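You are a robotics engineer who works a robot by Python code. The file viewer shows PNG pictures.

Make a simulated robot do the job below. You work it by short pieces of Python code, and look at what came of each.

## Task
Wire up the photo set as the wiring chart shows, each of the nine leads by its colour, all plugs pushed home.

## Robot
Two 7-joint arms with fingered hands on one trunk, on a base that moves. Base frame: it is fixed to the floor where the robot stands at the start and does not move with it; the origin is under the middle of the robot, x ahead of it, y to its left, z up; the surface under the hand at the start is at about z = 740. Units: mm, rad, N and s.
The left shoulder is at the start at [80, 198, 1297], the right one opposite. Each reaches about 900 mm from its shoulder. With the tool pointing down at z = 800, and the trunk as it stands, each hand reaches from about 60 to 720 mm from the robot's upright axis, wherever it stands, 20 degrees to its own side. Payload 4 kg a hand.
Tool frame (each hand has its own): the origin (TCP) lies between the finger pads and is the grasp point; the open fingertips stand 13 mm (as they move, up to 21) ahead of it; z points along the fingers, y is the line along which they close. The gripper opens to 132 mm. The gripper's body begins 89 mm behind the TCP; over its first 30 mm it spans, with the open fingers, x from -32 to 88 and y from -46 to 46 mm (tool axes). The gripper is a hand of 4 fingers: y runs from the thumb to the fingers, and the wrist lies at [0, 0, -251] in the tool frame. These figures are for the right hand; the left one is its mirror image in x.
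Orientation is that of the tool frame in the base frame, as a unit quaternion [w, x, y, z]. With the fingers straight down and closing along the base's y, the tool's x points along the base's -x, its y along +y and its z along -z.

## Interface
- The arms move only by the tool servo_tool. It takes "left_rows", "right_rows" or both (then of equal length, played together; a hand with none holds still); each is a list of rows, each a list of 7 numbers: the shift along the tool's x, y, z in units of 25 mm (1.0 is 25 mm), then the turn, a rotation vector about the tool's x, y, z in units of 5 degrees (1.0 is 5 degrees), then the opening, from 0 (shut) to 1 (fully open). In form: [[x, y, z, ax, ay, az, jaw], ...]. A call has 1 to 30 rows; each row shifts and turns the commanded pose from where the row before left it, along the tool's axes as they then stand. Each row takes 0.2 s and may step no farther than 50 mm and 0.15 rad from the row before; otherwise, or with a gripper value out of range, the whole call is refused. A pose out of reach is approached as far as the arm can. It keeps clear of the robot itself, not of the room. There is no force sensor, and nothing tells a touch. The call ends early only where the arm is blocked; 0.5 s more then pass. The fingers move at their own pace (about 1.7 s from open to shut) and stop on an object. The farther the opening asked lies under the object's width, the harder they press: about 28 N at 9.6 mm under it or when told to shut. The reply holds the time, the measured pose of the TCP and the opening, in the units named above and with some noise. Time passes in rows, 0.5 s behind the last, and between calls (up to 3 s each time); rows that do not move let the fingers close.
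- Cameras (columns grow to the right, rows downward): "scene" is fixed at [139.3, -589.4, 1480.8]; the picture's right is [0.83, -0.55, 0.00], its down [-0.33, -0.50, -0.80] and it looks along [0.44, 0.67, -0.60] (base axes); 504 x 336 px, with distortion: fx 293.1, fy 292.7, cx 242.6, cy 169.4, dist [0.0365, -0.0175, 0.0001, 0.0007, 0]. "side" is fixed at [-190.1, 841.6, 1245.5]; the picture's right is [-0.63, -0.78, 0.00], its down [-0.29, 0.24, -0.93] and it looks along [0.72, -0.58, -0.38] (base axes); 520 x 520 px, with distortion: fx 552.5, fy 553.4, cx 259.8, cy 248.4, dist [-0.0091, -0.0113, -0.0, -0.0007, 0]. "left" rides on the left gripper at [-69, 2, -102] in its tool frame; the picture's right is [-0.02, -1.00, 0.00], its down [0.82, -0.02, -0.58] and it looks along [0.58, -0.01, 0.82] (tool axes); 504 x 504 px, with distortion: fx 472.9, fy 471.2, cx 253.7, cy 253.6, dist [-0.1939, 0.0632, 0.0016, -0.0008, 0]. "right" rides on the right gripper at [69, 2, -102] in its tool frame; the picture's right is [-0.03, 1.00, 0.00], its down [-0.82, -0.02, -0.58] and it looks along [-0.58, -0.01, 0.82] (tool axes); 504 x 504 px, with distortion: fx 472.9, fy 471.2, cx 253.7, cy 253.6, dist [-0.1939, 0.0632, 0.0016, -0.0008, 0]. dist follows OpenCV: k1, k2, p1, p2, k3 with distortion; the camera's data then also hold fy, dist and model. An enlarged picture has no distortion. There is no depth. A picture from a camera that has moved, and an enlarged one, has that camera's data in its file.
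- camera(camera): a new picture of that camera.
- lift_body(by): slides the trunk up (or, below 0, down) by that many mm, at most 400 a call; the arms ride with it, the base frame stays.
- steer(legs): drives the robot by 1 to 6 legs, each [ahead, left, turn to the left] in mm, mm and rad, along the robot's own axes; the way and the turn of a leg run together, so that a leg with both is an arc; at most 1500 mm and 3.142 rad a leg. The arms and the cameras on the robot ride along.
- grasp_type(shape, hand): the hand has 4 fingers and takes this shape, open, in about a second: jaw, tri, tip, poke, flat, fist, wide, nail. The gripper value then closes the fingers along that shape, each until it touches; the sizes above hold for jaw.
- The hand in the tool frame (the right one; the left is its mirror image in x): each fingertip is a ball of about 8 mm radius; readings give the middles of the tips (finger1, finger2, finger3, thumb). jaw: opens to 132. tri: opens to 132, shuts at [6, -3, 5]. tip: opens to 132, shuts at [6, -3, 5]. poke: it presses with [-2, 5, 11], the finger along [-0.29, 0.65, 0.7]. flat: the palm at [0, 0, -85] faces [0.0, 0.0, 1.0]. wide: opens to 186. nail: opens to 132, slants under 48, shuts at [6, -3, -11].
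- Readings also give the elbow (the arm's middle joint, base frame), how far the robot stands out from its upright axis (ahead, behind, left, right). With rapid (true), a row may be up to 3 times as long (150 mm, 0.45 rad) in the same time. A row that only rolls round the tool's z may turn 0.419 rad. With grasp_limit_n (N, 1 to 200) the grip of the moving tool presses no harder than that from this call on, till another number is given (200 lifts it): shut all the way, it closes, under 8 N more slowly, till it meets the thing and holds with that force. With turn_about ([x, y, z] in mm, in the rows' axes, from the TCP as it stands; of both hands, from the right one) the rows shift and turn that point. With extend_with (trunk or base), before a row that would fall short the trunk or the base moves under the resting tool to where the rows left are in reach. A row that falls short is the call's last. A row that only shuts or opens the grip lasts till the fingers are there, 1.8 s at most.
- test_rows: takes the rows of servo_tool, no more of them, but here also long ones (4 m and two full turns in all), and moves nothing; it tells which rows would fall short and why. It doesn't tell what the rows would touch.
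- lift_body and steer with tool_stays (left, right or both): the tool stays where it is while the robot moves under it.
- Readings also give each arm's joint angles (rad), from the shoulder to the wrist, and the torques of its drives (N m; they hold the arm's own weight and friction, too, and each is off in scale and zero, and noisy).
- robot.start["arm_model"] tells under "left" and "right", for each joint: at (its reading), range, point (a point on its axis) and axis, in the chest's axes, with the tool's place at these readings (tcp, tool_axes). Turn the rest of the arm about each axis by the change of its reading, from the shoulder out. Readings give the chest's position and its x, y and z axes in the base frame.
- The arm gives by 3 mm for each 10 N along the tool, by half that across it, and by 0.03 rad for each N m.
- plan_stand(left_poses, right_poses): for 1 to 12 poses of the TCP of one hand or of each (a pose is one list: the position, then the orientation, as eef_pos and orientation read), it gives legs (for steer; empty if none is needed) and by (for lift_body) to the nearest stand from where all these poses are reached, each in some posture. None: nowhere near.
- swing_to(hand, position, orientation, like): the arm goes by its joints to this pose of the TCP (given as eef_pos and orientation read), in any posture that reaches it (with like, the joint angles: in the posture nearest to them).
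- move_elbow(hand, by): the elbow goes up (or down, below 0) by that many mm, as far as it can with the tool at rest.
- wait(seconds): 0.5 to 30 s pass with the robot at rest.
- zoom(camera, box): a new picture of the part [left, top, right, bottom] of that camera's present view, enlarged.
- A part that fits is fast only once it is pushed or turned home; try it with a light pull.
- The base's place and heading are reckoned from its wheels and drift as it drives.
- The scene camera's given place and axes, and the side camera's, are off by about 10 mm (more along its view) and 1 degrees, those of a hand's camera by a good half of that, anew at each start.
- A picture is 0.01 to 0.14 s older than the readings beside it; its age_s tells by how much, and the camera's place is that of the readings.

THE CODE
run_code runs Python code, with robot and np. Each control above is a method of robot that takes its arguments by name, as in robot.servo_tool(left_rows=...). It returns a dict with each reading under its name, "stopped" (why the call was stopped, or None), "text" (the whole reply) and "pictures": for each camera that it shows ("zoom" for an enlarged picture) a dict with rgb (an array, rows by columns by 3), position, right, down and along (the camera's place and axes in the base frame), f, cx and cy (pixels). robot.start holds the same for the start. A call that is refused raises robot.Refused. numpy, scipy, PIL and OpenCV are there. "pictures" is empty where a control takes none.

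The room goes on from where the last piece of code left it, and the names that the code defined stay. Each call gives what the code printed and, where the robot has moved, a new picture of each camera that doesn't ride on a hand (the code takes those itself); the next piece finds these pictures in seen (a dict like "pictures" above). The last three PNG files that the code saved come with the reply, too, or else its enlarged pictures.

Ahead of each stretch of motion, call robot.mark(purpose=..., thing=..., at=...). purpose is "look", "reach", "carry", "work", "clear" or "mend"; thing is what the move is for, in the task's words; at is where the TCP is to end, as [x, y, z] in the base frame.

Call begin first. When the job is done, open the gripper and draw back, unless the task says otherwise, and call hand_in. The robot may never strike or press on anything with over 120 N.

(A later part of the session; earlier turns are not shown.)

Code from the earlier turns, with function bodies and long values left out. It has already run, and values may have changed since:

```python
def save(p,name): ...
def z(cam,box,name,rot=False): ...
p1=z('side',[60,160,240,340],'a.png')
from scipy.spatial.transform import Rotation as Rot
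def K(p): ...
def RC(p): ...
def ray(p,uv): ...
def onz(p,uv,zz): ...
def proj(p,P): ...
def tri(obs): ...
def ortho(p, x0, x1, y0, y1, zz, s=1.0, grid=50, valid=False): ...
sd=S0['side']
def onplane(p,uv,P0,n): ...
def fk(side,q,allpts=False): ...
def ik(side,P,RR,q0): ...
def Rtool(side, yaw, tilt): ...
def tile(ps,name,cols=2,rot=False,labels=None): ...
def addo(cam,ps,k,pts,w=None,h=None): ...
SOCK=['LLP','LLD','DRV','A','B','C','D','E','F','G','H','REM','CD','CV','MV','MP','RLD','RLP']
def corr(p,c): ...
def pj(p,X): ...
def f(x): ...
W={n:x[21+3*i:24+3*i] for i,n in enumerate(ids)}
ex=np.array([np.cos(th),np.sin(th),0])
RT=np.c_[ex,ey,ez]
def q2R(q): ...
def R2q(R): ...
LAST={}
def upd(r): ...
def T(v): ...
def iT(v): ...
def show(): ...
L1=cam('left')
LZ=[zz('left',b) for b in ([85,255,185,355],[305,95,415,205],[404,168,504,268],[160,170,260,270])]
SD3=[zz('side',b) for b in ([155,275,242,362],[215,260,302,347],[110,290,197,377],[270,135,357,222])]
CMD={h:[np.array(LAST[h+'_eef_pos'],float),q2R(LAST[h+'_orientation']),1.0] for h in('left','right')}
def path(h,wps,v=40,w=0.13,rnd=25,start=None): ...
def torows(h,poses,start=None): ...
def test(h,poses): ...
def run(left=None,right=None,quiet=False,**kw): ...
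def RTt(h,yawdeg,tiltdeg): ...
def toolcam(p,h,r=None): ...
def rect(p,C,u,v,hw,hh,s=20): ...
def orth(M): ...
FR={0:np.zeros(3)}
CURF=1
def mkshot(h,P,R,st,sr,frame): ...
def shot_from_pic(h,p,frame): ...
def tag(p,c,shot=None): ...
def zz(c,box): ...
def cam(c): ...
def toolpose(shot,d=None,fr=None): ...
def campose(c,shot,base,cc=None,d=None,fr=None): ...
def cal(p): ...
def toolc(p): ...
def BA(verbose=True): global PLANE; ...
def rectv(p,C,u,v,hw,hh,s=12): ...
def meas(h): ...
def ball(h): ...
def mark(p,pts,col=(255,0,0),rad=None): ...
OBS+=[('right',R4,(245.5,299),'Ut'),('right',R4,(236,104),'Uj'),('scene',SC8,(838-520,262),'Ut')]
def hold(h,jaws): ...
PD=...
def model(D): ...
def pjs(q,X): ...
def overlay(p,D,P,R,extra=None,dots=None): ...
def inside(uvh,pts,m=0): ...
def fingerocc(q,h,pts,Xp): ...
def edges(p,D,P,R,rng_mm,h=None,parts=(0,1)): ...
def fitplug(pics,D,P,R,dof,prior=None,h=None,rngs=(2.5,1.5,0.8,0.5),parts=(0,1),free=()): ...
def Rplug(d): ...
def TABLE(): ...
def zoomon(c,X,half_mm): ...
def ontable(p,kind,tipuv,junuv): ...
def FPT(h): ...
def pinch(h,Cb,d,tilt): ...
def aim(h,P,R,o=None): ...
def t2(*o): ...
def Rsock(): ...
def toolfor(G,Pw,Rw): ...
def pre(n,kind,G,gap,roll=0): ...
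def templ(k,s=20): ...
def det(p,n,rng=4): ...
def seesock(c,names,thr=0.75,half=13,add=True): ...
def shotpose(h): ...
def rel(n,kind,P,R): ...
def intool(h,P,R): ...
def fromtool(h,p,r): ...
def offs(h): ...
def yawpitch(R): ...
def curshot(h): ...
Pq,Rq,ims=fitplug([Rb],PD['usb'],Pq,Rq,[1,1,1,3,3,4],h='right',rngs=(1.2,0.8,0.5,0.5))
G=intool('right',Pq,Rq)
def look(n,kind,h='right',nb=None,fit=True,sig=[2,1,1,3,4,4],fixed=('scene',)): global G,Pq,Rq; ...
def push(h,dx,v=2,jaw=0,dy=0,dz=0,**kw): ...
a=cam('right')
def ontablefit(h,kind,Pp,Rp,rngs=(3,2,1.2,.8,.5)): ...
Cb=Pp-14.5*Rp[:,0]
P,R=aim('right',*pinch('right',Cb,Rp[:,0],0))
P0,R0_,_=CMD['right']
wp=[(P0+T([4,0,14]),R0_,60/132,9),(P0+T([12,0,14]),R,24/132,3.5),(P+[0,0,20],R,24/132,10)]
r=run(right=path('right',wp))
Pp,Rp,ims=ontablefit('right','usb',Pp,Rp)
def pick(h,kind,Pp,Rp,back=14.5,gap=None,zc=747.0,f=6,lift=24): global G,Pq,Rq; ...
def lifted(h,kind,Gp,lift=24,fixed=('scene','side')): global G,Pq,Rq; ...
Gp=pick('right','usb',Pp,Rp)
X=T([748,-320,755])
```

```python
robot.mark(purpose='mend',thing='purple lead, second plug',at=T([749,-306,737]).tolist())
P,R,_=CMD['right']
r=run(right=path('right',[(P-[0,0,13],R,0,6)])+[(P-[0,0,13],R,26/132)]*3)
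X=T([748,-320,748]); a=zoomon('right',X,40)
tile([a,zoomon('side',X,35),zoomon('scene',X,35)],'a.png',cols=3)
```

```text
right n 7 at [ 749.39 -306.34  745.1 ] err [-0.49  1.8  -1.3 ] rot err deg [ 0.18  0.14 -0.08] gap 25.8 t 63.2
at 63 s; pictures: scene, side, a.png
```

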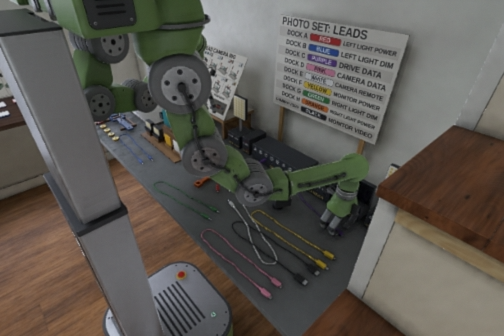

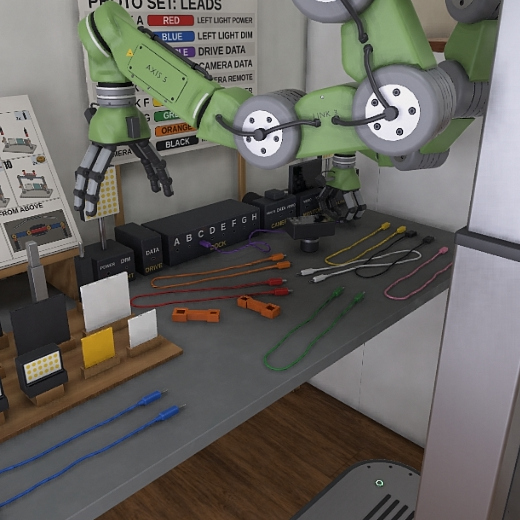

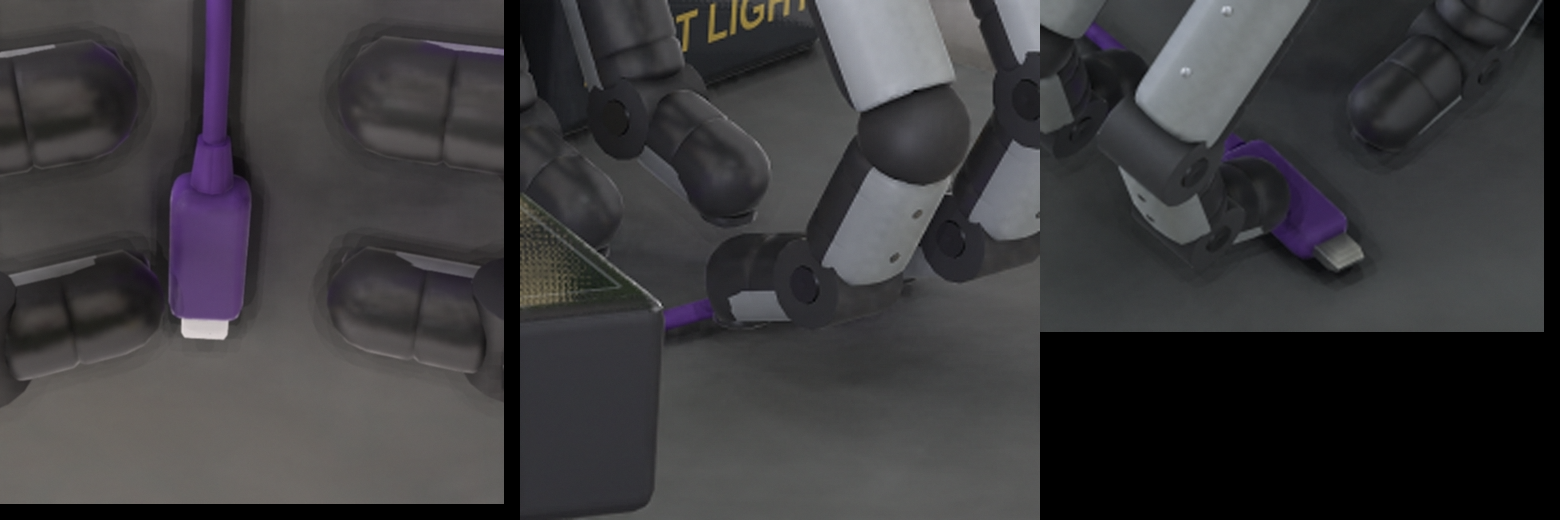

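```python
Pp,Rp=ontable(a,'usb',(204,338),(214,139)); Pp,Rp,ims=ontablefit('right','usb',Pp,Rp)
def pick(h,kind,Pp,Rp,back=14.5,gap=None,zc=745.7,f=6,tilt=-1.2,above=11):
    D=PD[kind]; gap=(gap or D['Wd']+11)/132
    Cb=Pp-back*Rp[:,0]; Cb[2]=zc
    Pw,Rw=pinch(h,Cb,Rp[:,0],tilt); P,R=aim(h,Pw,Rw); P[2]=Pw[2]
    r=run(**{h:path(h,[(P+[0,0,above],R,gap,12),(P,R,gap,6)])},grasp_limit_n=f); print(r[h+'_fingertips'],r[h+'_joint torques'])
    a=zoomon(h,Pp-12*Rp[:,0],27)
    r=run(**{h:hold(h,[0,0])}); print(r[h+'_fingertips'],r[h+'_joint torques'])
    b=zoomon(h,Pp-12*Rp[:,0],27)
    Pw=Pw+[0,0,747.5-zc]
    return (Rw.T@(Pp-Pw),Rw.T@Rp),[a,b]
Gp,ims=pick('right','usb',Pp,Rp)
tile(ims+[zoomon('scene',Pp-12*Rp[:,0],25)],'a.png',cols=3)
```

```text
fit d [-0.56 -0.01 -0.   -0.    0.    0.  ] sd [0.07 0.06 0.01 0.01 0.01 0.21] n [148] medres 0.1
plug [ 737.1  -334.69  744.66] yaw -102.9 nosedown 0.0 roll -0.0
right n 5 at [ 745.18 -304.37  736.4 ] err [0.17 0.23 1.92] rot err deg [-0.41 -0.02  0.18] gap 25.3 t 64.5
[[17.7, 19.8, -11.5], [-17.7, 21.1, -10.7], [-17.5, -19.5, -10.4], [19.2, -20.0, -11.2]] [-0.68, 12.29, 9.37, 5.57, 0.4, -0.03, 0.01]
right n 2 at [ 745.72 -304.03  736.3 ] err [0.71 0.58 1.82] rot err deg [-0.41 -0.02  0.18] gap 10.4 t 65.4
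[[18.4, 9.4, -11.2], [-17.7, 13.0, -11.4], [-17.9, -13.1, -11.2], [19.4, -13.3, -10.9]] [-0.04, 11.16, 9.55, 5.93, -0.03, 0.08, 0.05]
at 65 s; pictures: scene, side, a.png
```

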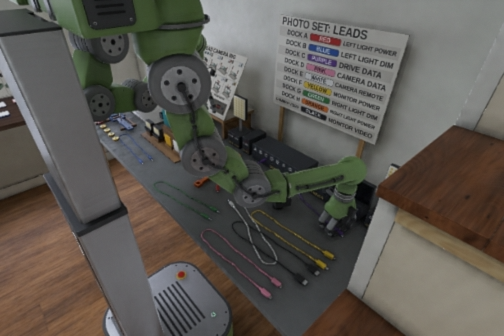

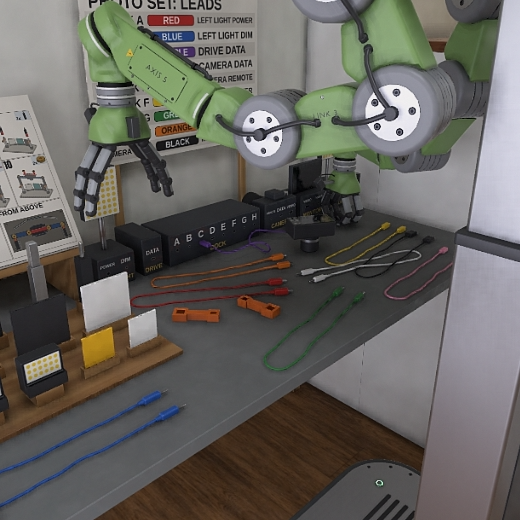

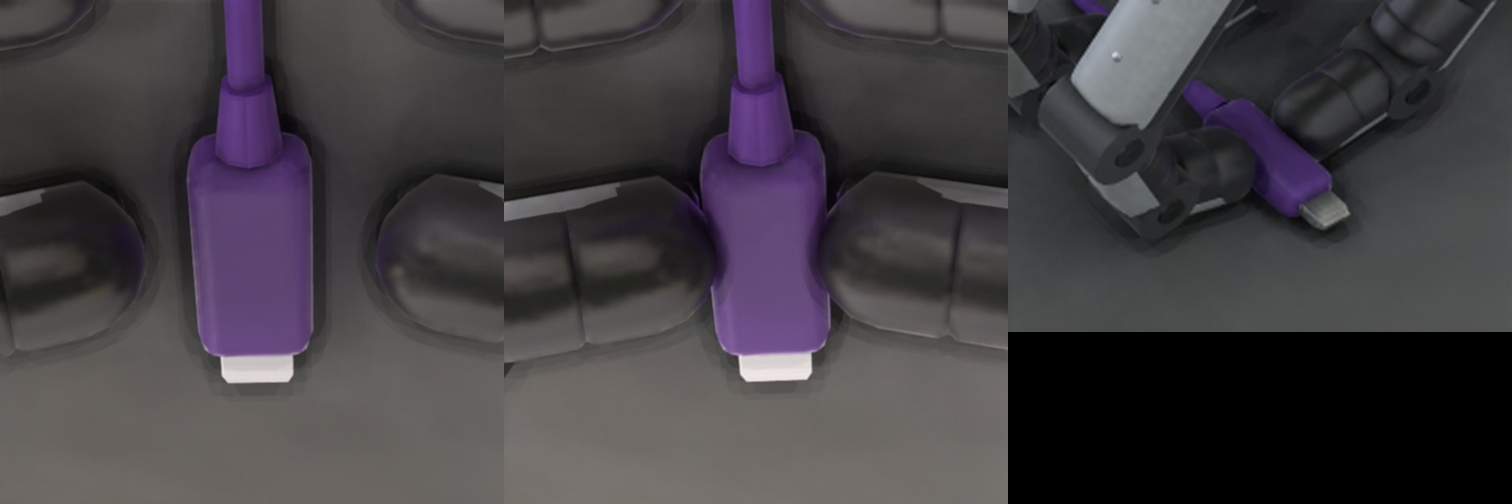

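```python
a=zoomon('right',Pp-20*Rp[:,0],36); save(a,'b.png')
robot.mark(purpose='carry',thing='purple lead, second plug, to drive DATA',at=T([778,242,769]).tolist())
lifted('right','usb',Gp)
```

```text
right n 5 at [ 745.66 -303.72  759.4 ] err [0.64 0.89 0.92] rot err deg [-0.31  0.05  0.18] gap 2.3 t 66.7
[[18.4, 5.2, -10.3], [-18.2, 12.4, -11.7], [-18.1, -11.2, -12.2], [18.8, -9.3, -9.3]]
fit d [ 0.89  0.33 -0.27 -0.39 -1.57  3.42] sd [0.5  0.06 0.5  1.38 0.66 0.26] n [112] medres 0.13
in tool [-33.45   0.33  -8.82] expected [-32.56   0.    -9.07] turn [-0.39 -1.57  3.42]
at 67 s; pictures: scene, side, b.png, a.png
```

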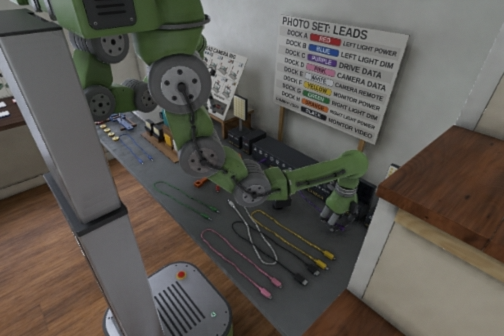

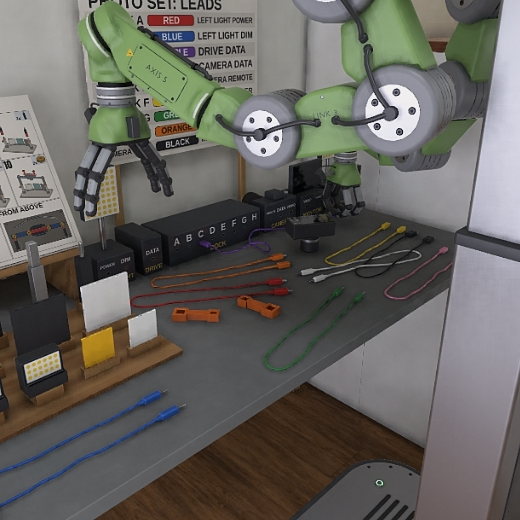

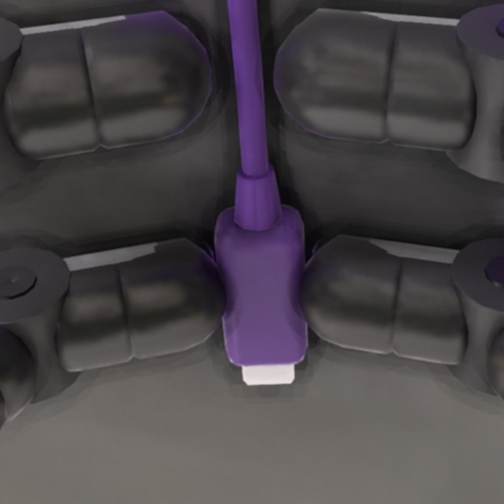

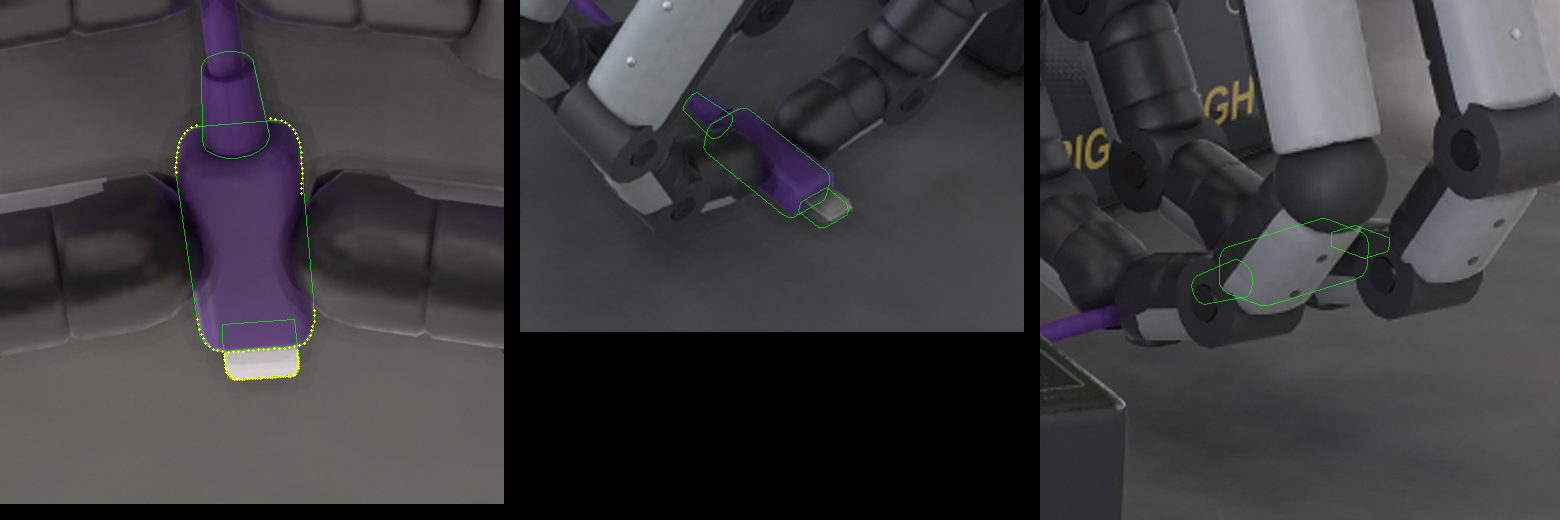

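```python
P1,R1_=aim('right',*pre('DRV','usb',G,10))
wp=[(T([750,-290,815]),RTt('right',-98,0),0,25),(T([775,-220,825]),RTt('right',-90,0),0,30),(T([775,-20,830]),RTt('right',-85,0),0,35),(T([765,150,825]),RTt('right',-20,0),0,35),(P1+T([-5,-5,25]),R1_,0,30),(P1,R1_,0,15)]
ps=path('right',wp); print(len(ps)); 
test('right',[(w[0],w[1],0) for w in wp]+[(P1+T([26,0,0]),R1_,0)])
```

```text
26
right hand would fall short: row 7 (row 7: the arm is stretched; short by 19.0 mm and 0.0 rad; the last pose is in reach with the trunk moved by -50.0 mm; with extend_with the robot looks for a place from which the rows are in reach)
right fingertips at the last pose, as now bent (base frame): [[757.0, 334.0, 779.0], [793.0, 343.0, 780.0], [794.0, 319.0, 780.0], [756.0, 320.0, 779.0]]
at 67 s; pictures: scene, side
```

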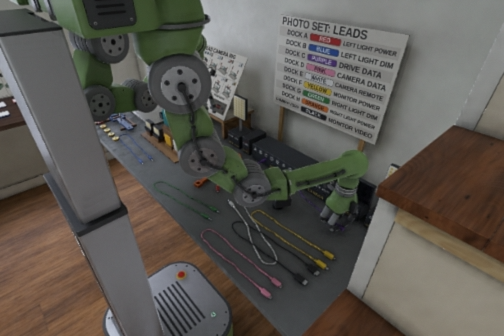

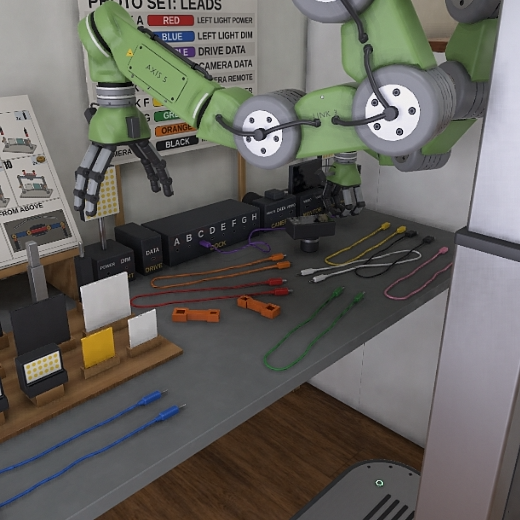

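```python
print('card top',t2((p1,(58,364)),(L1,(53,120))),t2((p1,(192,322)),(L1,(218,121))))
print('small card',t2((SD3[2],(270,636-520)),(LZ[3],(764-504,830-504))))
print('clamps',[iT(W[k]) for k in('ca','cb','ce','cf','da','db','dc','dd')],'blue',iT(W['b1']),iT(W['b2']))
def ikw(h,P,R,q0=None,dz=0):
    A=np.array(LAST['chest axes']).T; c=np.array(LAST['chest position'])+[0,0,dz]
    q,e=ik(h,A.T@(P-c),A.T@R,np.array(LAST[h+'_joint angles'] if q0 is None else q0)); pts=fk(h,q,True)[2]@A.T+c
    return q,e,pts@RT
for nm,P,yaw in(('blue1',[470,515,737],-92),('blue2',[425,515,737],-92),('blue1 hover',[470,515,850],-92),('red',[600,140,737],-118),('B',[798,143,769],0),('LLP',[798,350,769],0)):
    for q0 in([0.26,-0.5,1.6,0.9,1.29,-2.8,-1.5],[0.26,-0.5,1.6,0.9,-1.29,2.8,1.5],[0.26,-0.5,1.6,0.9,1.29,-2.8,2.6]):
        q,e,pts=ikw('left',T(P),RTt('left',yaw,0),q0,-80); print(nm,q,round(e,1),pts[3])
tile([zoomon('side',T([760,450,830]),130),zoomon('side',T([560,600,800]),220)],'a.png')
```

```text
card top (array([679.29, 485.01, 850.03]), array([0.8, 0.8])) (array([678.21, 399.69, 848.39]), array([0.2, 0.2]))
small card (array([586.93, 407.53, 813.68]), array([0.5, 0.5]))
clamps [array([659.99, 317.38, 753.17]), array([642.37, 336.33, 753.63]), array([582.13, 277.88, 753.61]), array([596.01, 262.53, 753.02]), array([604.15, 210.07, 753.12]), array([606.81, 189.61, 752.72]), array([520.66, 200.67, 753.14]), array([524.43, 174.89, 752.52])] blue [479.11 468.17 745.58] [433.88 470.37 745.58]
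blue1 [ 1.04 -0.15 -0.01  2.2   1.22 -2.78 -3.  ] 0.0 [324.4  265.77 883.23]
blue1 [-1.87  2.16  1.66  2.22  1.93  0.08  3.  ] 206.4 [ 331.47  274.86 1422.65]
blue1 [ 1.04 -0.88  1.25  1.37  0.76 -2.17  2.82] 0.0 [315.35 250.18 970.6 ]
blue2 [ 1.14 -0.1  -0.21  2.36  1.28 -2.86 -3.  ] 14.5 [319.44 250.66 882.69]
blue2 [-1.87  2.16  1.66  2.22  1.96  0.01  3.  ] 193.1 [ 331.47  274.86 1422.65]
blue2 [ 1.19 -0.94  1.21  1.47  0.76 -2.18  2.67] 0.0 [313.08 229.56 969.51]
blue1 hover [ 1.04 -0.9   1.43  1.53  1.3  -2.86 -2.92] 0.0 [325.72 267.9  989.53]
blue1 hover [-1.17  0.    1.66  2.57 -1.03  2.86  3.  ] 267.1 [ 397.78  128.93 1104.13]
blue1 hover [ 1.06 -1.11  1.66  1.38  0.97 -2.47  3.  ] 8.9 [ 317.54  252.7  1021.57]
red [-0.49 -0.67  1.1   1.39  0.83 -2.28 -2.32] 0.0 [330.15 281.99 951.14]
red [ 1.87  1.56  1.66  2.57 -0.87  0.46  1.35] 261.0 [ 297.75  394.19 1383.74]
red [-0.12 -1.15  1.66  0.91  0.68 -1.56  3.  ] 113.4 [ 292.86  285.12 1023.18]
B [-0.29  0.06  1.05  0.59  0.73 -2.12 -0.55] 0.0 [ 503.54  230.01 1012.49]
B [-0.05 -0.43  1.66  0.03 -2.86  1.15  1.03] 188.9 [ 433.26  276.25 1045.74]
B [-0.29  0.07  1.41  0.03  2.57  1.83  1.28] 0.0 [ 507.92  228.69 1073.75]
LLP [ 0.14 -0.01  1.07  0.68  0.76 -2.17 -0.96] 0.0 [ 494.69  304.61 1003.49]
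LLP [ 0.46  0.4  -0.45  1.6  -2.86  1.48  0.55] 248.4 [416.56 322.26 896.81]
LLP [ 0.16 -0.82  1.66  0.03  1.56 -0.02  3.  ] 296.7 [ 359.83  284.78 1020.91]
at 67 s; pictures: a.png
```

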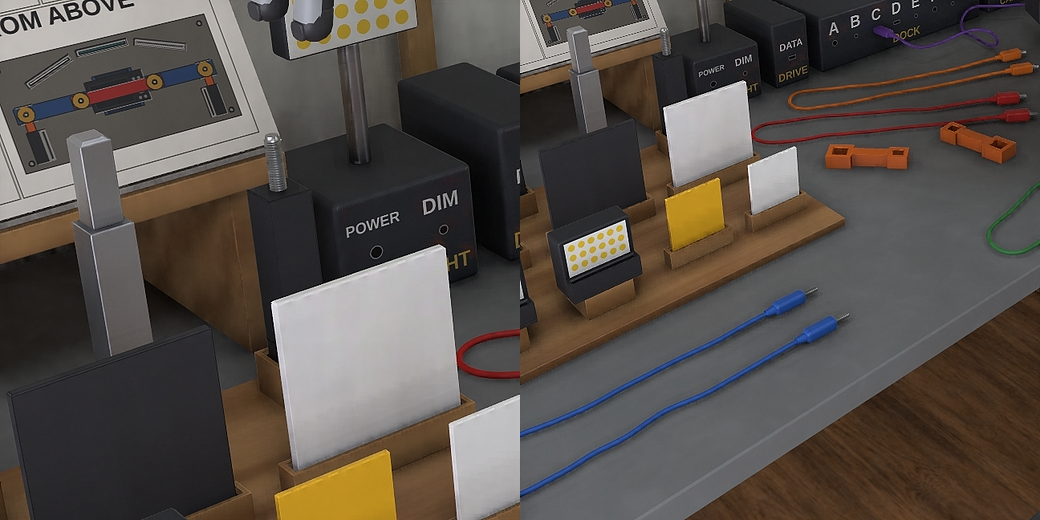

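```python
def ikst(h,P,R,bx,by,dz,q0):
    A=RT; c=T([bx+1,by,1296+dz]); q,e=ik(h,A.T@(T(P)-c),A.T@R,np.array(q0)); return q,e
qr=[0,-0.1,0.9,0.9,2.3,2.1,1.5]; ql=[0,-0.1,0.9,0.9,0.8,-2.2,-1.5]
for bx,by,dz in((254,270,0),(254,270,-50),(230,300,-80)):
    print(bx,by,dz)
    for h,nm,P,yaw in(('right','DRV',[806,242,769],0),('left','b1',[480,510,737],-90),('left','b2',[434,512,737],-90),('left','b2h',[434,512,860],-90),('left','B',[808,143,769],0),('left','A',[808,178,769],0),('left','r',[590,140,737],-118)):
        q,e=ikst(h,P,RTt(h,yaw,0),bx,by,dz,qr if h=='right' else ql); print('  ',nm,q,round(e))
for bx,by,dz in((254,140,-80),(254,170,-80)):
    print(bx,by,dz)
    for h,nm,P,yaw in(('right','o1',[700,20,737],-108),('right','o2',[660,40,737],-112),('right','g1',[490,50,737],-78),('right','g2',[448,42,737],-78),('right','RLP',[806,-424,769],0),('right','p',[405,-280,737],-80),('right','w',[600,0,737],95)):
        q,e=ikst(h,P,RTt(h,yaw,0),bx,by,dz,qr); print('  ',nm,q,round(e))
print('post top',[iT(onplane(cal(tag(dict(sd),'side')),(30,240),T([xx,0,0]),ex)) for xx in(700,750,800)])
```

```text
254 270 0
   DRV [-0.35  0.26  0.64  0.66  2.53  1.9   1.31] 0
   b1 [ 0.29 -0.95  0.65  1.86  0.61 -1.9  -2.82] 0
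   b2 [ 0.42 -1.06  0.59  1.96  0.56 -1.8  -3.  ] 0
   b2h [ 0.42 -1.09  0.63  2.34  0.92 -2.41 -2.64] 0
   B [-0.6   0.84  0.14  0.38  0.48 -1.62 -0.49] 0
   A [-0.55  0.63  0.36  0.44  0.53 -1.72 -0.5 ] 0
   r [-0.91 -0.1   0.72  0.98  0.64 -1.96 -2.08] 0
254 270 -50
   DRV [-0.35  0.21  0.79  0.69  2.44  2.08  1.21] 0
   b1 [ 0.29 -0.97  0.67  2.01  0.73 -2.12 -2.7 ] 0
   b2 [ 0.42 -1.09  0.59  2.13  0.67 -2.01 -2.89] 0
   b2h [ 0.42 -1.15  0.79  2.39  1.2  -2.76 -2.36] 0
   B [-0.6   0.68  0.41  0.42  0.58 -1.84 -0.39] 0
   A [-0.55  0.53  0.56  0.48  0.62 -1.91 -0.41] 0
   r [-0.9  -0.15  0.84  1.05  0.75 -2.16 -1.97] 0
230 300 -80
   DRV [-0.27  0.26  0.82  0.64  2.4   2.14  1.1 ] 0
   b1 [ 0.08 -0.95  0.76  2.01  0.84 -2.3  -2.38] 0
   b2 [ 0.12 -1.07  0.67  2.16  0.77 -2.19 -2.49] 0
   b2h [ 0.12 -1.15  0.86  2.39  1.3  -2.86 -1.97] 17
   B [-0.62  1.06  0.05  0.34  0.54 -1.74 -0.42] 0
   A [-0.57  0.8   0.36  0.39  0.6  -1.87 -0.4 ] 0
   r [-0.9  -0.    0.84  0.94  0.79 -2.22 -1.94] 0
254 140 -80
   o1 [-0.21 -0.28  0.84  1.31  2.24  2.39  2.76] 0
   o2 [-0.29 -0.39  0.83  1.45  2.21  2.44  2.88] 0
   g1 [-0.6  -0.88  0.77  1.96  2.27  2.35  2.66] 0
   g2 [-0.72 -0.97  0.68  2.1   2.31  2.28  2.82] 0
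   RLP [0.66 0.86 0.3  0.36 2.56 1.84 0.33] 0
   p [ 1.26 -0.87  1.    1.7   2.3   2.3   0.87] 0
   w [-0.21 -0.96  1.4   1.27  2.42  2.11 -0.6 ] 0
254 170 -80
   o1 [-0.13 -0.31  0.86  1.32  2.24  2.39  2.68] 0
   o2 [-0.21 -0.42  0.85  1.47  2.21  2.43  2.8 ] 0
   g1 [-0.46 -0.94  0.76  2.    2.29  2.31  2.54] 0
   g2 [-0.55 -1.04  0.67  2.14  2.35  2.22  2.69] 0
   RLP [ 0.7   1.26 -0.2   0.33  2.64  1.65  0.38] 0
   p [ 1.29 -0.87  1.17  1.49  2.34  2.24  0.87] 0
   w [-0.1  -0.99  1.41  1.28  2.42  2.1  -0.7 ] 0
post top [array([700.  , 544.93, 940.98]), array([750.  , 525.45, 921.36]), array([800.  , 505.97, 901.74])]
at 67 s; pictures: none, as the robot has not moved
```

```python
import types
def meas(h): return shotpose(h)
r=upd(robot.grasp_type(shape='nail',hand='left'))
CMD['left']=[np.array(r['left_eef_pos']),q2R(r['left_orientation']),1.0]
R1_=pre('DRV','usb',G,10)[1]
wp=[(T([750,-290,815]),RTt('right',-98,0),0,20),(T([775,-220,825]),RTt('right',-90,0),0,22),(T([775,-40,830]),RTt('right',-85,0),0,22),(T([762,42,830]),R1_,0,22)]
pr=path('right',wp,w=0.14)
wl=[(T([600,345,940]),RTt('left',90,0),0.7),(T([520,320,900]),RTt('left',0,0),0.4),(T([480,312,890]),RTt('left',-45,0),26/132)]
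pl=path('left',wl,w=0.14); print(len(pr),len(pl))
print(robot.test_rows(left_rows=torows('left',pl)[:30],right_rows=torows('right',(pr+[pr[-1]]*30)[:len(pl)])[:30])['text'])
```

```text
27 30
left hand would fall short: row 6, 7, 8, 9, 10, 11, 12, 13, 14, 15, 16 (row 6: the arm would meet the robot's body; short by 7.0 mm and 0.105 rad; no clear posture reaches the last pose from here; it does with the base 71.0 mm ahead and 71.0 to the left; it does with the tool turned by [0.209, -0.157, 0.0] rad about the base axes; with extend_with the robot looks for a place from which the rows are in reach)
left fingertips at the last pose, as now bent (base frame): [[381.0, 317.0, 886.0], [409.0, 295.0, 886.0], [502.0, 410.0, 886.0], [474.0, 433.0, 886.0]]
right fingertips at the last pose, as now bent (base frame): [[735.0, 130.0, 841.0], [771.0, 138.0, 841.0], [772.0, 114.0, 841.0], [735.0, 116.0, 841.0]]
at 68 s; pictures: scene, side
```

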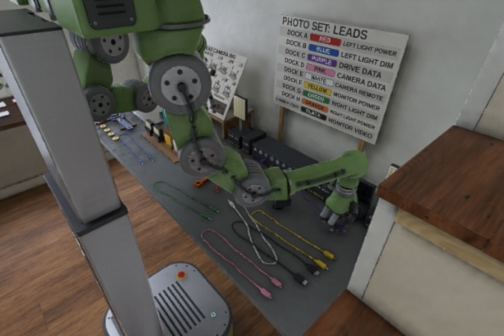

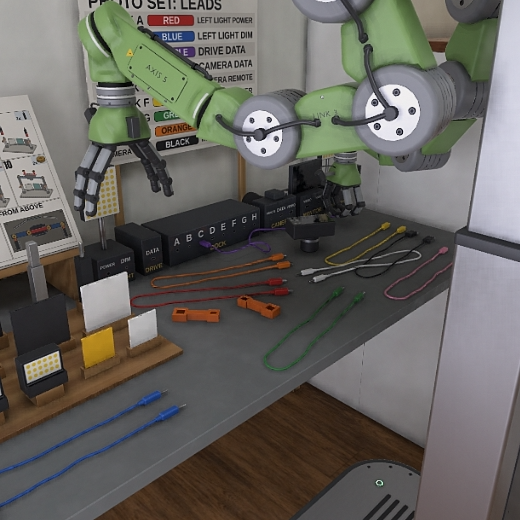

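```python
import re
def probe(h,wps):
    t=robot.test_rows(**{h+'_rows':torows(h,[(w[0],w[1],0.3) for w in wps])})['text'].split('\n')[0]; return t
for zt in (737,800,860,900):
    for xx in (430,480,530,580,630):
        t=probe('left',[(T([690,350,900]),RTt('left',90,0)),(T([660,330,860]),RTt('left',0,0)),(T([xx,312,zt]),RTt('left',-80,0))])
        print(zt,xx,t[:150])
```

```text
737 430 left hand would fall short: row 3 (row 3: the arm would meet the robot's body; short by 114.0 mm and 0.611 rad; no clear posture reaches the last pose
737 480 left hand would fall short: row 3 (row 3: the arm would meet the robot's body; short by 66.0 mm and 0.419 rad; no clear posture reaches the last pose 
737 530 left hand would fall short: row 3 (row 3: the arm would meet the robot's body; short by 12.0 mm and 0.087 rad; the last pose is in reach with the trun
737 580 every row is in reach
737 630 every row is in reach
800 430 left hand would fall short: row 3 (row 3: the arm would meet the robot's body; short by 95.0 mm and 0.559 rad; no clear posture reaches the last pose 
800 480 left hand would fall short: row 3 (row 3: the arm would meet the robot's body; short by 48.0 mm and 0.349 rad; no clear posture reaches the last pose 
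800 530 every row is in reach
800 580 every row is in reach
800 630 every row is in reach
860 430 left hand would fall short: row 3 (row 3: the arm would meet the robot's body; short by 99.0 mm and 0.611 rad; no clear posture reaches the last pose 
860 480 left hand would fall short: row 3 (row 3: the arm would meet the robot's body; short by 54.0 mm and 0.419 rad; no clear posture reaches the last pose 
860 530 left hand would fall short: row 3 (row 3: the arm would meet the robot's body; short by 12.0 mm and 0.14 rad; the last pose is in reach with the trunk
860 580 every row is in reach
860 630 every row is in reach
900 430 left hand would fall short: row 3 (row 3: the arm would meet the robot's body; short by 162.0 mm and 0.977 rad; no clear posture reaches the last pose
900 480 left hand would fall short: row 3 (row 3: the arm would meet the robot's body; short by 119.0 mm and 0.908 rad; no clear posture reaches the last pose
900 530 left hand would fall short: row 3 (row 3: the arm would meet the robot's body; short by 75.0 mm and 0.768 rad; the last pose is in reach with the trun
900 580 left hand would fall short: row 3 (row 3: the arm would meet the robot's body; short by 31.0 mm and 0.454 rad; the last pose is in reach with the trun
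900 630 every row is in reach
at 68 s; pictures: scene, side
```

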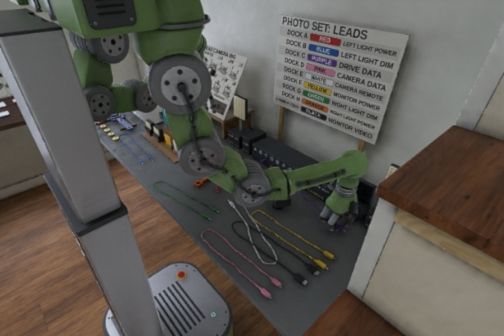

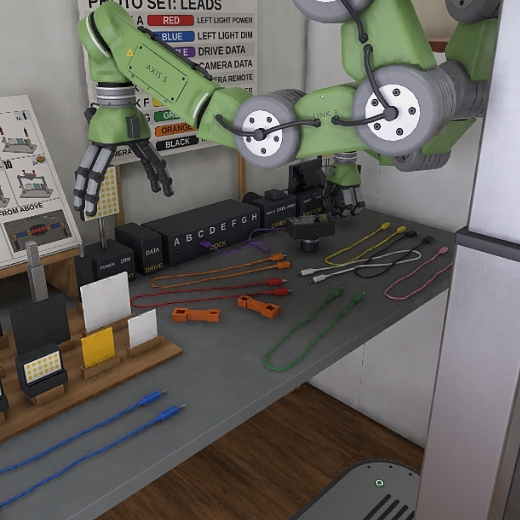

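```python
robot.mark(purpose='carry',thing='purple lead, second plug, to drive DATA',at=T([782,242,769]).tolist())
R1_=pre('DRV','usb',G,10)[1]
wp=[(T([750,-290,815]),RTt('right',-98,0),0,25),(T([775,-220,825]),RTt('right',-90,0),0,30),(T([775,-40,830]),RTt('right',-85,0),0,30),(T([762,118,825]),R1_,0,30)]
r=run(right=path('right',wp,w=0.14)); print(r['right_fingertips'])
def steer(dx,dy):
    global CURF
    x,y,hd=LAST['robot x, y, heading']; old=np.array([x,y,hd]); w=T([dx,dy,0]); c,s=np.cos(hd),np.sin(hd)
    r=upd(robot.steer(legs=[[float(c*w[0]+s*w[1]),float(-s*w[0]+c*w[1]),0.0]])); new=np.array(r['robot x, y, heading'])
    Rz=Rot.from_rotvec([0,0,new[2]-old[2]]).as_matrix()
    for h in CMD:
        CMD[h][0]=Rz@(CMD[h][0]-np.r_[old[:2],0])+np.r_[new[:2],0]; CMD[h][1]=Rz@CMD[h][1]
    prev=FR.get(CURF,np.zeros(3)).copy(); CURF=max(list(FR)+[CURF])+1; FR[CURF]=prev
    print('base',iT(np.r_[new[:2],0])[:2],'heading',new[2],'stopped',r['stopped'],'err',[iT(np.array(r[h+'_eef_pos'])-CMD[h][0]) for h in CMD]); return r
r=steer(0,120)
seesock('right',SOCK); BA()
Pq,Rq=fromtool('right',*G); pz=zoomon('right',Pq-12*Rq[:,0],27)
Pq,Rq,ims=fitplug([pz],PD['usb'],Pq,Rq,[1,1,1,3,4,4],h='right',rngs=(1.5,0.8,0.5,0.5)); G=intool('right',Pq,Rq); print(G[0]); rel('DRV','usb',Pq,Rq)
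tile(ims+[cam('right')],'a.png')
```

```text
right n 23 at [760.51 119.05 825.2 ] err [-1.49  1.05  0.2 ] rot err deg [-0.17 -0.02 -0.  ] gap 1.8 t 73.2
[[18.4, 5.2, -10.3], [-18.2, 12.4, -11.7], [-18.1, -11.2, -12.2], [18.8, -9.3, -9.3]]
base [253.39 208.35] heading 0.113 stopped None err [array([-0.61,  1.28, -1.4 ]), array([-0.8 , -0.13,  0.1 ])]
right sockets score(dy,dz): LLP:0.10(4.0,-2.5) LLD:0.96(3.9,-1.1) DRV:0.16(4.0,2.5) A:0.20(4.0,-3.0) B:0.88(4.0,-0.8)
rms 0.36 plane 5.95 [830.23 776.97   0.12] sd [0.83 1.04 0.88] FR {0: array([1.45, 1.43, 0.13]), 2: array([-0.07, -2.4 , -0.1 ])}
side [ 0.39 -0.17  0.23] [-3.93 -8.38  9.11] sd [0.13 0.14 0.11] [3.26 2.75 3.99]
scene [-0.75 -0.99 -0.93] [  1.73   5.15 -18.93] sd [0.16 0.16 0.15] [3.29 3.46 3.18]
right [-0.27 -0.33  0.02] [  1.56   1.67 -10.94] sd [0.14 0.13 0.13] [0.57 0.63 1.02]
left [0.26 0.02 0.3 ] [-1.36  2.68  0.56] sd [0.32 0.27 0.27] [2.5  2.58 2.79]
worst [('scene', None, 'CV', 1.0), ('side', None, 'MV', 1.0), ('scene', None, 'Uj', 1.0), ('scene', None, 'Ut', 1.0), ('scene', None, 'g1', 1.0)] tool [ 0.15  0.28  0.22 -0.12  0.    0.42]
fit d [ 0.15  0.01 -0.2  -0.02 -0.26 -0.08] sd [0.44 0.07 0.46 1.35 0.63 0.24] n [110] medres 0.14
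[-33.61   0.35  -8.63]
tip rel DRV [-28.44  -4.92  55.85] face rel [-35.44  -4.9   55.82] yaw -0.2 nosedown -0.3 roll -0.3
at 75 s; pictures: scene, side, a.png
```

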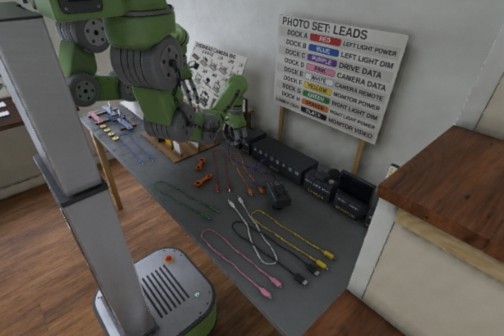

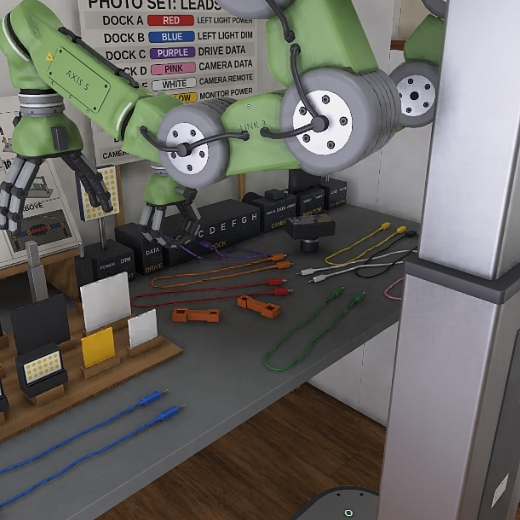

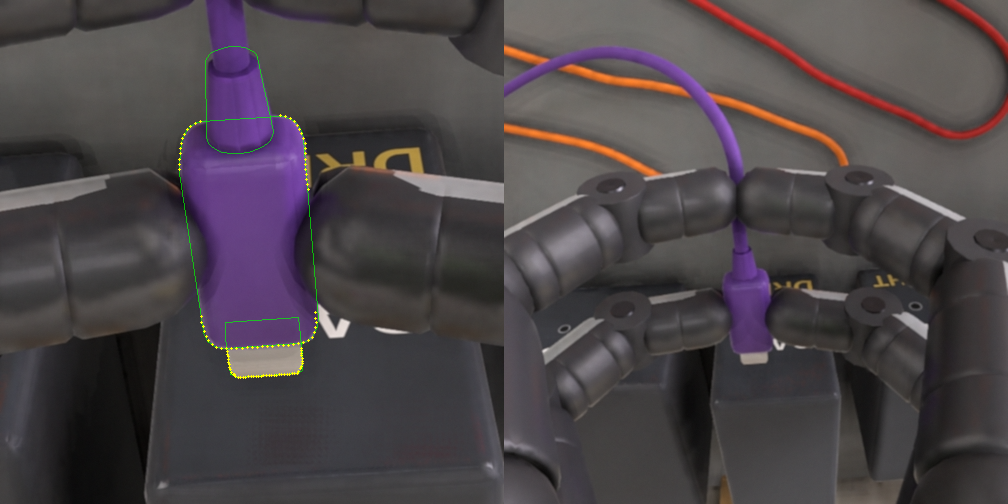

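```python
OBS[:]=[o for o in OBS if o[1]['shot']!=curshot('right')]
def seesock(c,names,thr=0.75,half=13,add=True,rng=4):
    full=cal(cam(c)); got=[]
    for n in names:
        X=W[n]; v=RC(full)@(X-full['position'])
        if v[2]<50 or abs(v[0]/v[2])>0.6 or abs(v[1]/v[2])>0.6: continue
        u,v_=proj(full,X); H_,W_=full['rgb'].shape[:2]
        if not(12<u<W_-12 and 12<v_<H_-12): continue
        hp=max((half+rng-4)*full['f']/np.linalg.norm(X-full['position']),42); p=zz(c,[u-hp,v_-hp,u+hp,v_+hp])
        uv,sc_,dd=det(p,n,rng); ok=sc_>thr and max(abs(dd[0]),abs(dd[1]))<rng-0.1
        got.append(f'{n}:{sc_:.2f}({dd[0]:.1f},{dd[1]:.1f})' if ok else f'{n}:-')
        if ok and add: p['rgb']=None; OBS.append((c,p,tuple(uv),n))
    print(c,'sockets score(dy,dz):',' '.join(got))
seesock('right',SOCK,rng=6); BA(False)
def topre(h,n,kind,gap=10,roll=0,via=True,v=15):
    P1,R1_=aim(h,*pre(n,kind,G,gap,roll)); r=run(**{h:path(h,([(P1+T([-4,0,14]),R1_,0,25)] if via else [])+[(P1,R1_,0,v)])})
def look(h,n,kind,fit=True,sig=[1,1,1,3,3,4],fixed=('scene',),keep=True):
    global G,Pq,Rq
    seesock(h,SOCK); BA(False)
    Pq,Rq=fromtool(h,*G)
    Rb=zoomon(h,Pq-12*Rq[:,0],27)
    Pq,Rq,ims=fitplug([Rb],PD[kind],Pq,Rq,sig,h=h,rngs=(1.5,0.8,0.5,0.5),parts=fit if isinstance(fit,tuple) else (0,1)); rel(n,kind,Pq,Rq); print('in tool',intool(h,Pq,Rq)[0],'was',G[0])
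    if keep: G=intool(h,Pq,Rq)
    tile(ims+[overlay(zoomon(h,Pq+6*Rq[:,0],20),PD[kind],Pq,Rq,[W[n]])]+[overlay(zoomon(c,Pq-8*Rq[:,0],30),PD[kind],Pq,Rq,[W[n]]) for c in fixed],'a.png',cols=3)
topre('right','DRV','usb',8)
look('right','DRV','usb',fixed=('side',))
```

```text
right sockets score(dy,dz): LLD:0.96(-0.0,0.1) DRV:- A:- B:0.92(0.1,-0.0)
right n 5 at [781.36 245.23 769.1 ] err [-1.82 -3.15 -0.17] rot err deg [-0.35  0.04  0.  ] gap 1.8 t 76.7
right sockets score(dy,dz): LLD:- DRV:0.90(-3.3,-0.9) A:-
fit d [-0.15  0.03  0.12 -0.01  0.43  0.08] sd [0.46 0.08 0.48 1.52 0.75 0.25] n [106] medres 0.16
tip rel DRV [-8.51  0.24 -0.72] face rel [-15.51   0.23  -0.66] yaw 0.0 nosedown 0.5 roll -0.1
in tool [-33.45   0.38  -8.75] was [-33.61   0.35  -8.63]
at 77 s; pictures: scene, side, a.png
```

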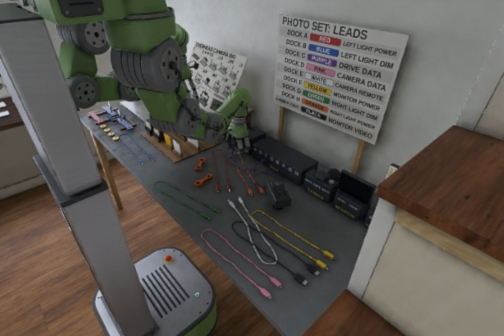

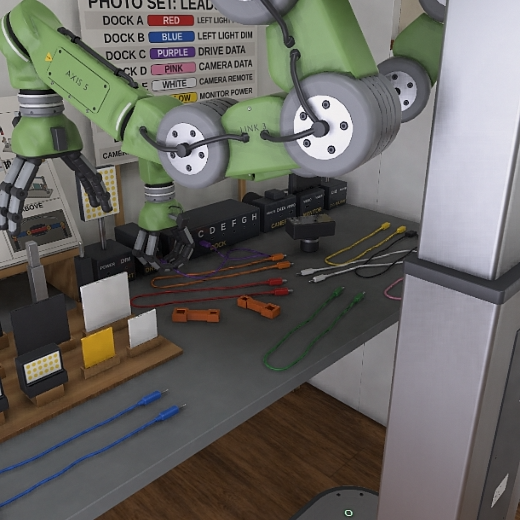

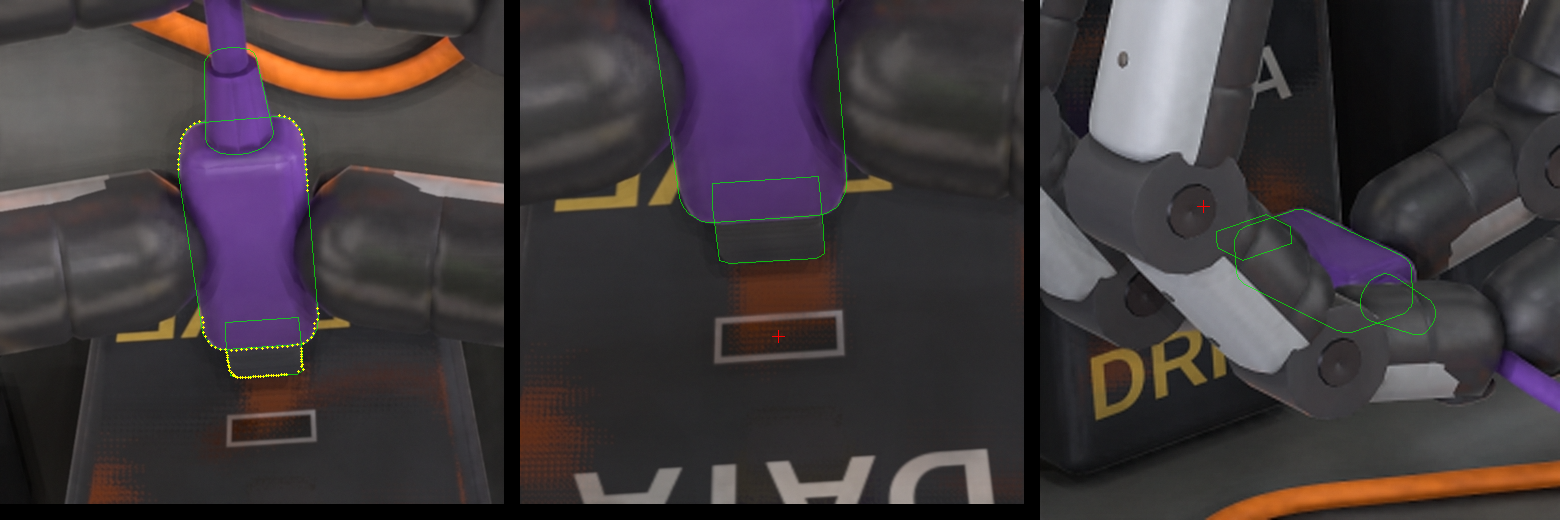

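```python
def enter(h,n,kind,depth,roll=0):
    """line up at the mouth, then push straight until the aim puts the tip `depth` mm in"""
    P1,R1_=aim(h,*pre(n,kind,G,3,roll)); robot.mark(purpose='work',thing=f'plug into socket {n}',at=pre(n,kind,G,-PD[kind]['ml'],roll)[0].tolist())
    r=run(**{h:path(h,[(P1,R1_,0,3.5),(P1+Rsock()@[3+depth,0,0],R1_,0,2.5)])}); print('tq',r[h+'_joint torques'])
    Pq,Rq=fromtool(h,*G); rel(n,kind,Pq,Rq)
    return [zoomon(h,Pq-12*Rq[:,0],27),zoomon(h,Pq+3*Rq[:,0],14)]
tile(enter('right','DRV','usb',7),'a.png')
```

```text
right n 8 at [795.19 246.65 769.2 ] err [-3.56 -1.47 -0.45] rot err deg [-0.09  0.26 -0.08] gap 1.7 t 78.6
tq [2.44, 20.81, 13.76, 7.82, -0.74, -1.74, 0.08]
tip rel DRV [ 4.95  0.06 -0.68] face rel [-2.05  0.07 -0.65] yaw -0.1 nosedown 0.2 roll 0.3
at 79 s; pictures: scene, side, a.png
```

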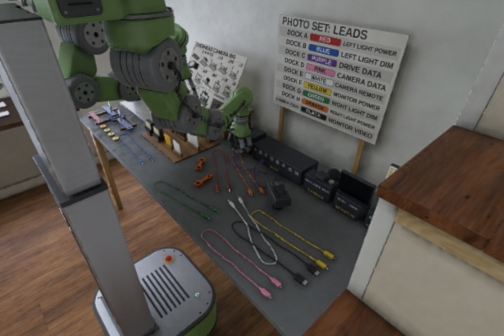

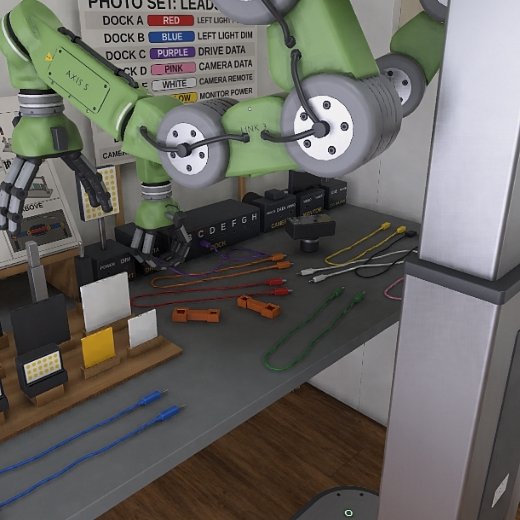

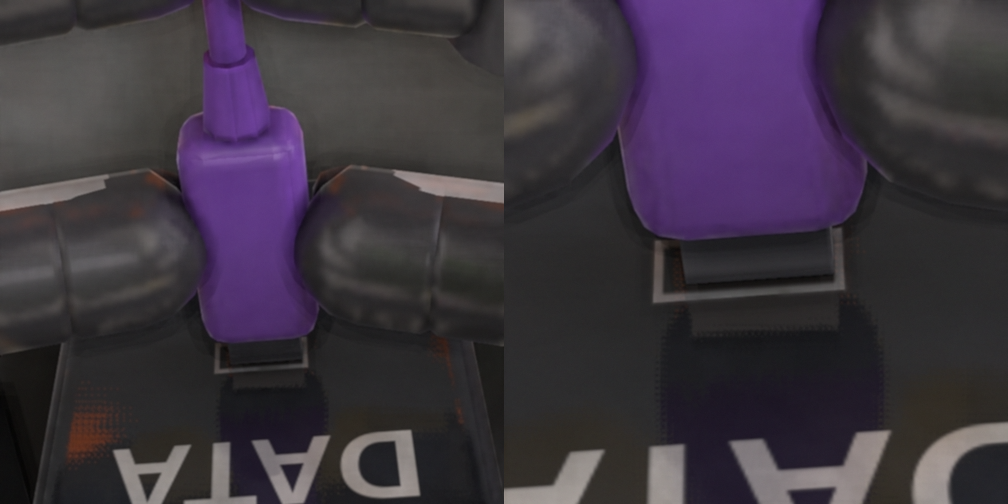

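```python
def home(h,more,back,f=10):
    Pq,Rq=fromtool(h,*G); box=None
    r=push(h,more,v=2.5,grasp_limit_n=f); Pq,Rq=fromtool(h,*G)
    a=zoomon(h,Pq+1*Rq[:,0],16)
    r=push(h,-back,v=3); Pq,Rq=fromtool(h,*G)
    b=zoomon(h,Pq+1*Rq[:,0],16); return [a,b]
ims=home('right',7.5,9.5); tile(ims,'a.png')
```

```text
right n 5 at [801.3  247.29 767.9 ] err [-4.95 -0.79 -1.75] rot err deg [ 0.03  0.37 -0.19] gap 2.2 t 79.9
[[18.4, 5.2, -10.3], [-18.2, 12.4, -11.7], [-17.9, -12.4, -10.9], [18.8, -9.3, -9.3]] tq [2.9, 22.96, 15.23, 8.99, -1.0, -2.51, 0.02]
right n 5 at [799.15 245.11 771.  ] err [ 2.4  -3.02  1.35] rot err deg [-0.1   0.15  0.04] gap 1.7 t 81.2
[[18.4, 5.2, -10.3], [-18.3, 12.4, -11.4], [-17.9, -12.4, -10.9], [18.8, -9.3, -9.3]] tq [-0.83, 14.73, 10.87, 5.7, 0.31, 1.33, 0.0]
at 81 s; pictures: scene, side, a.png
```

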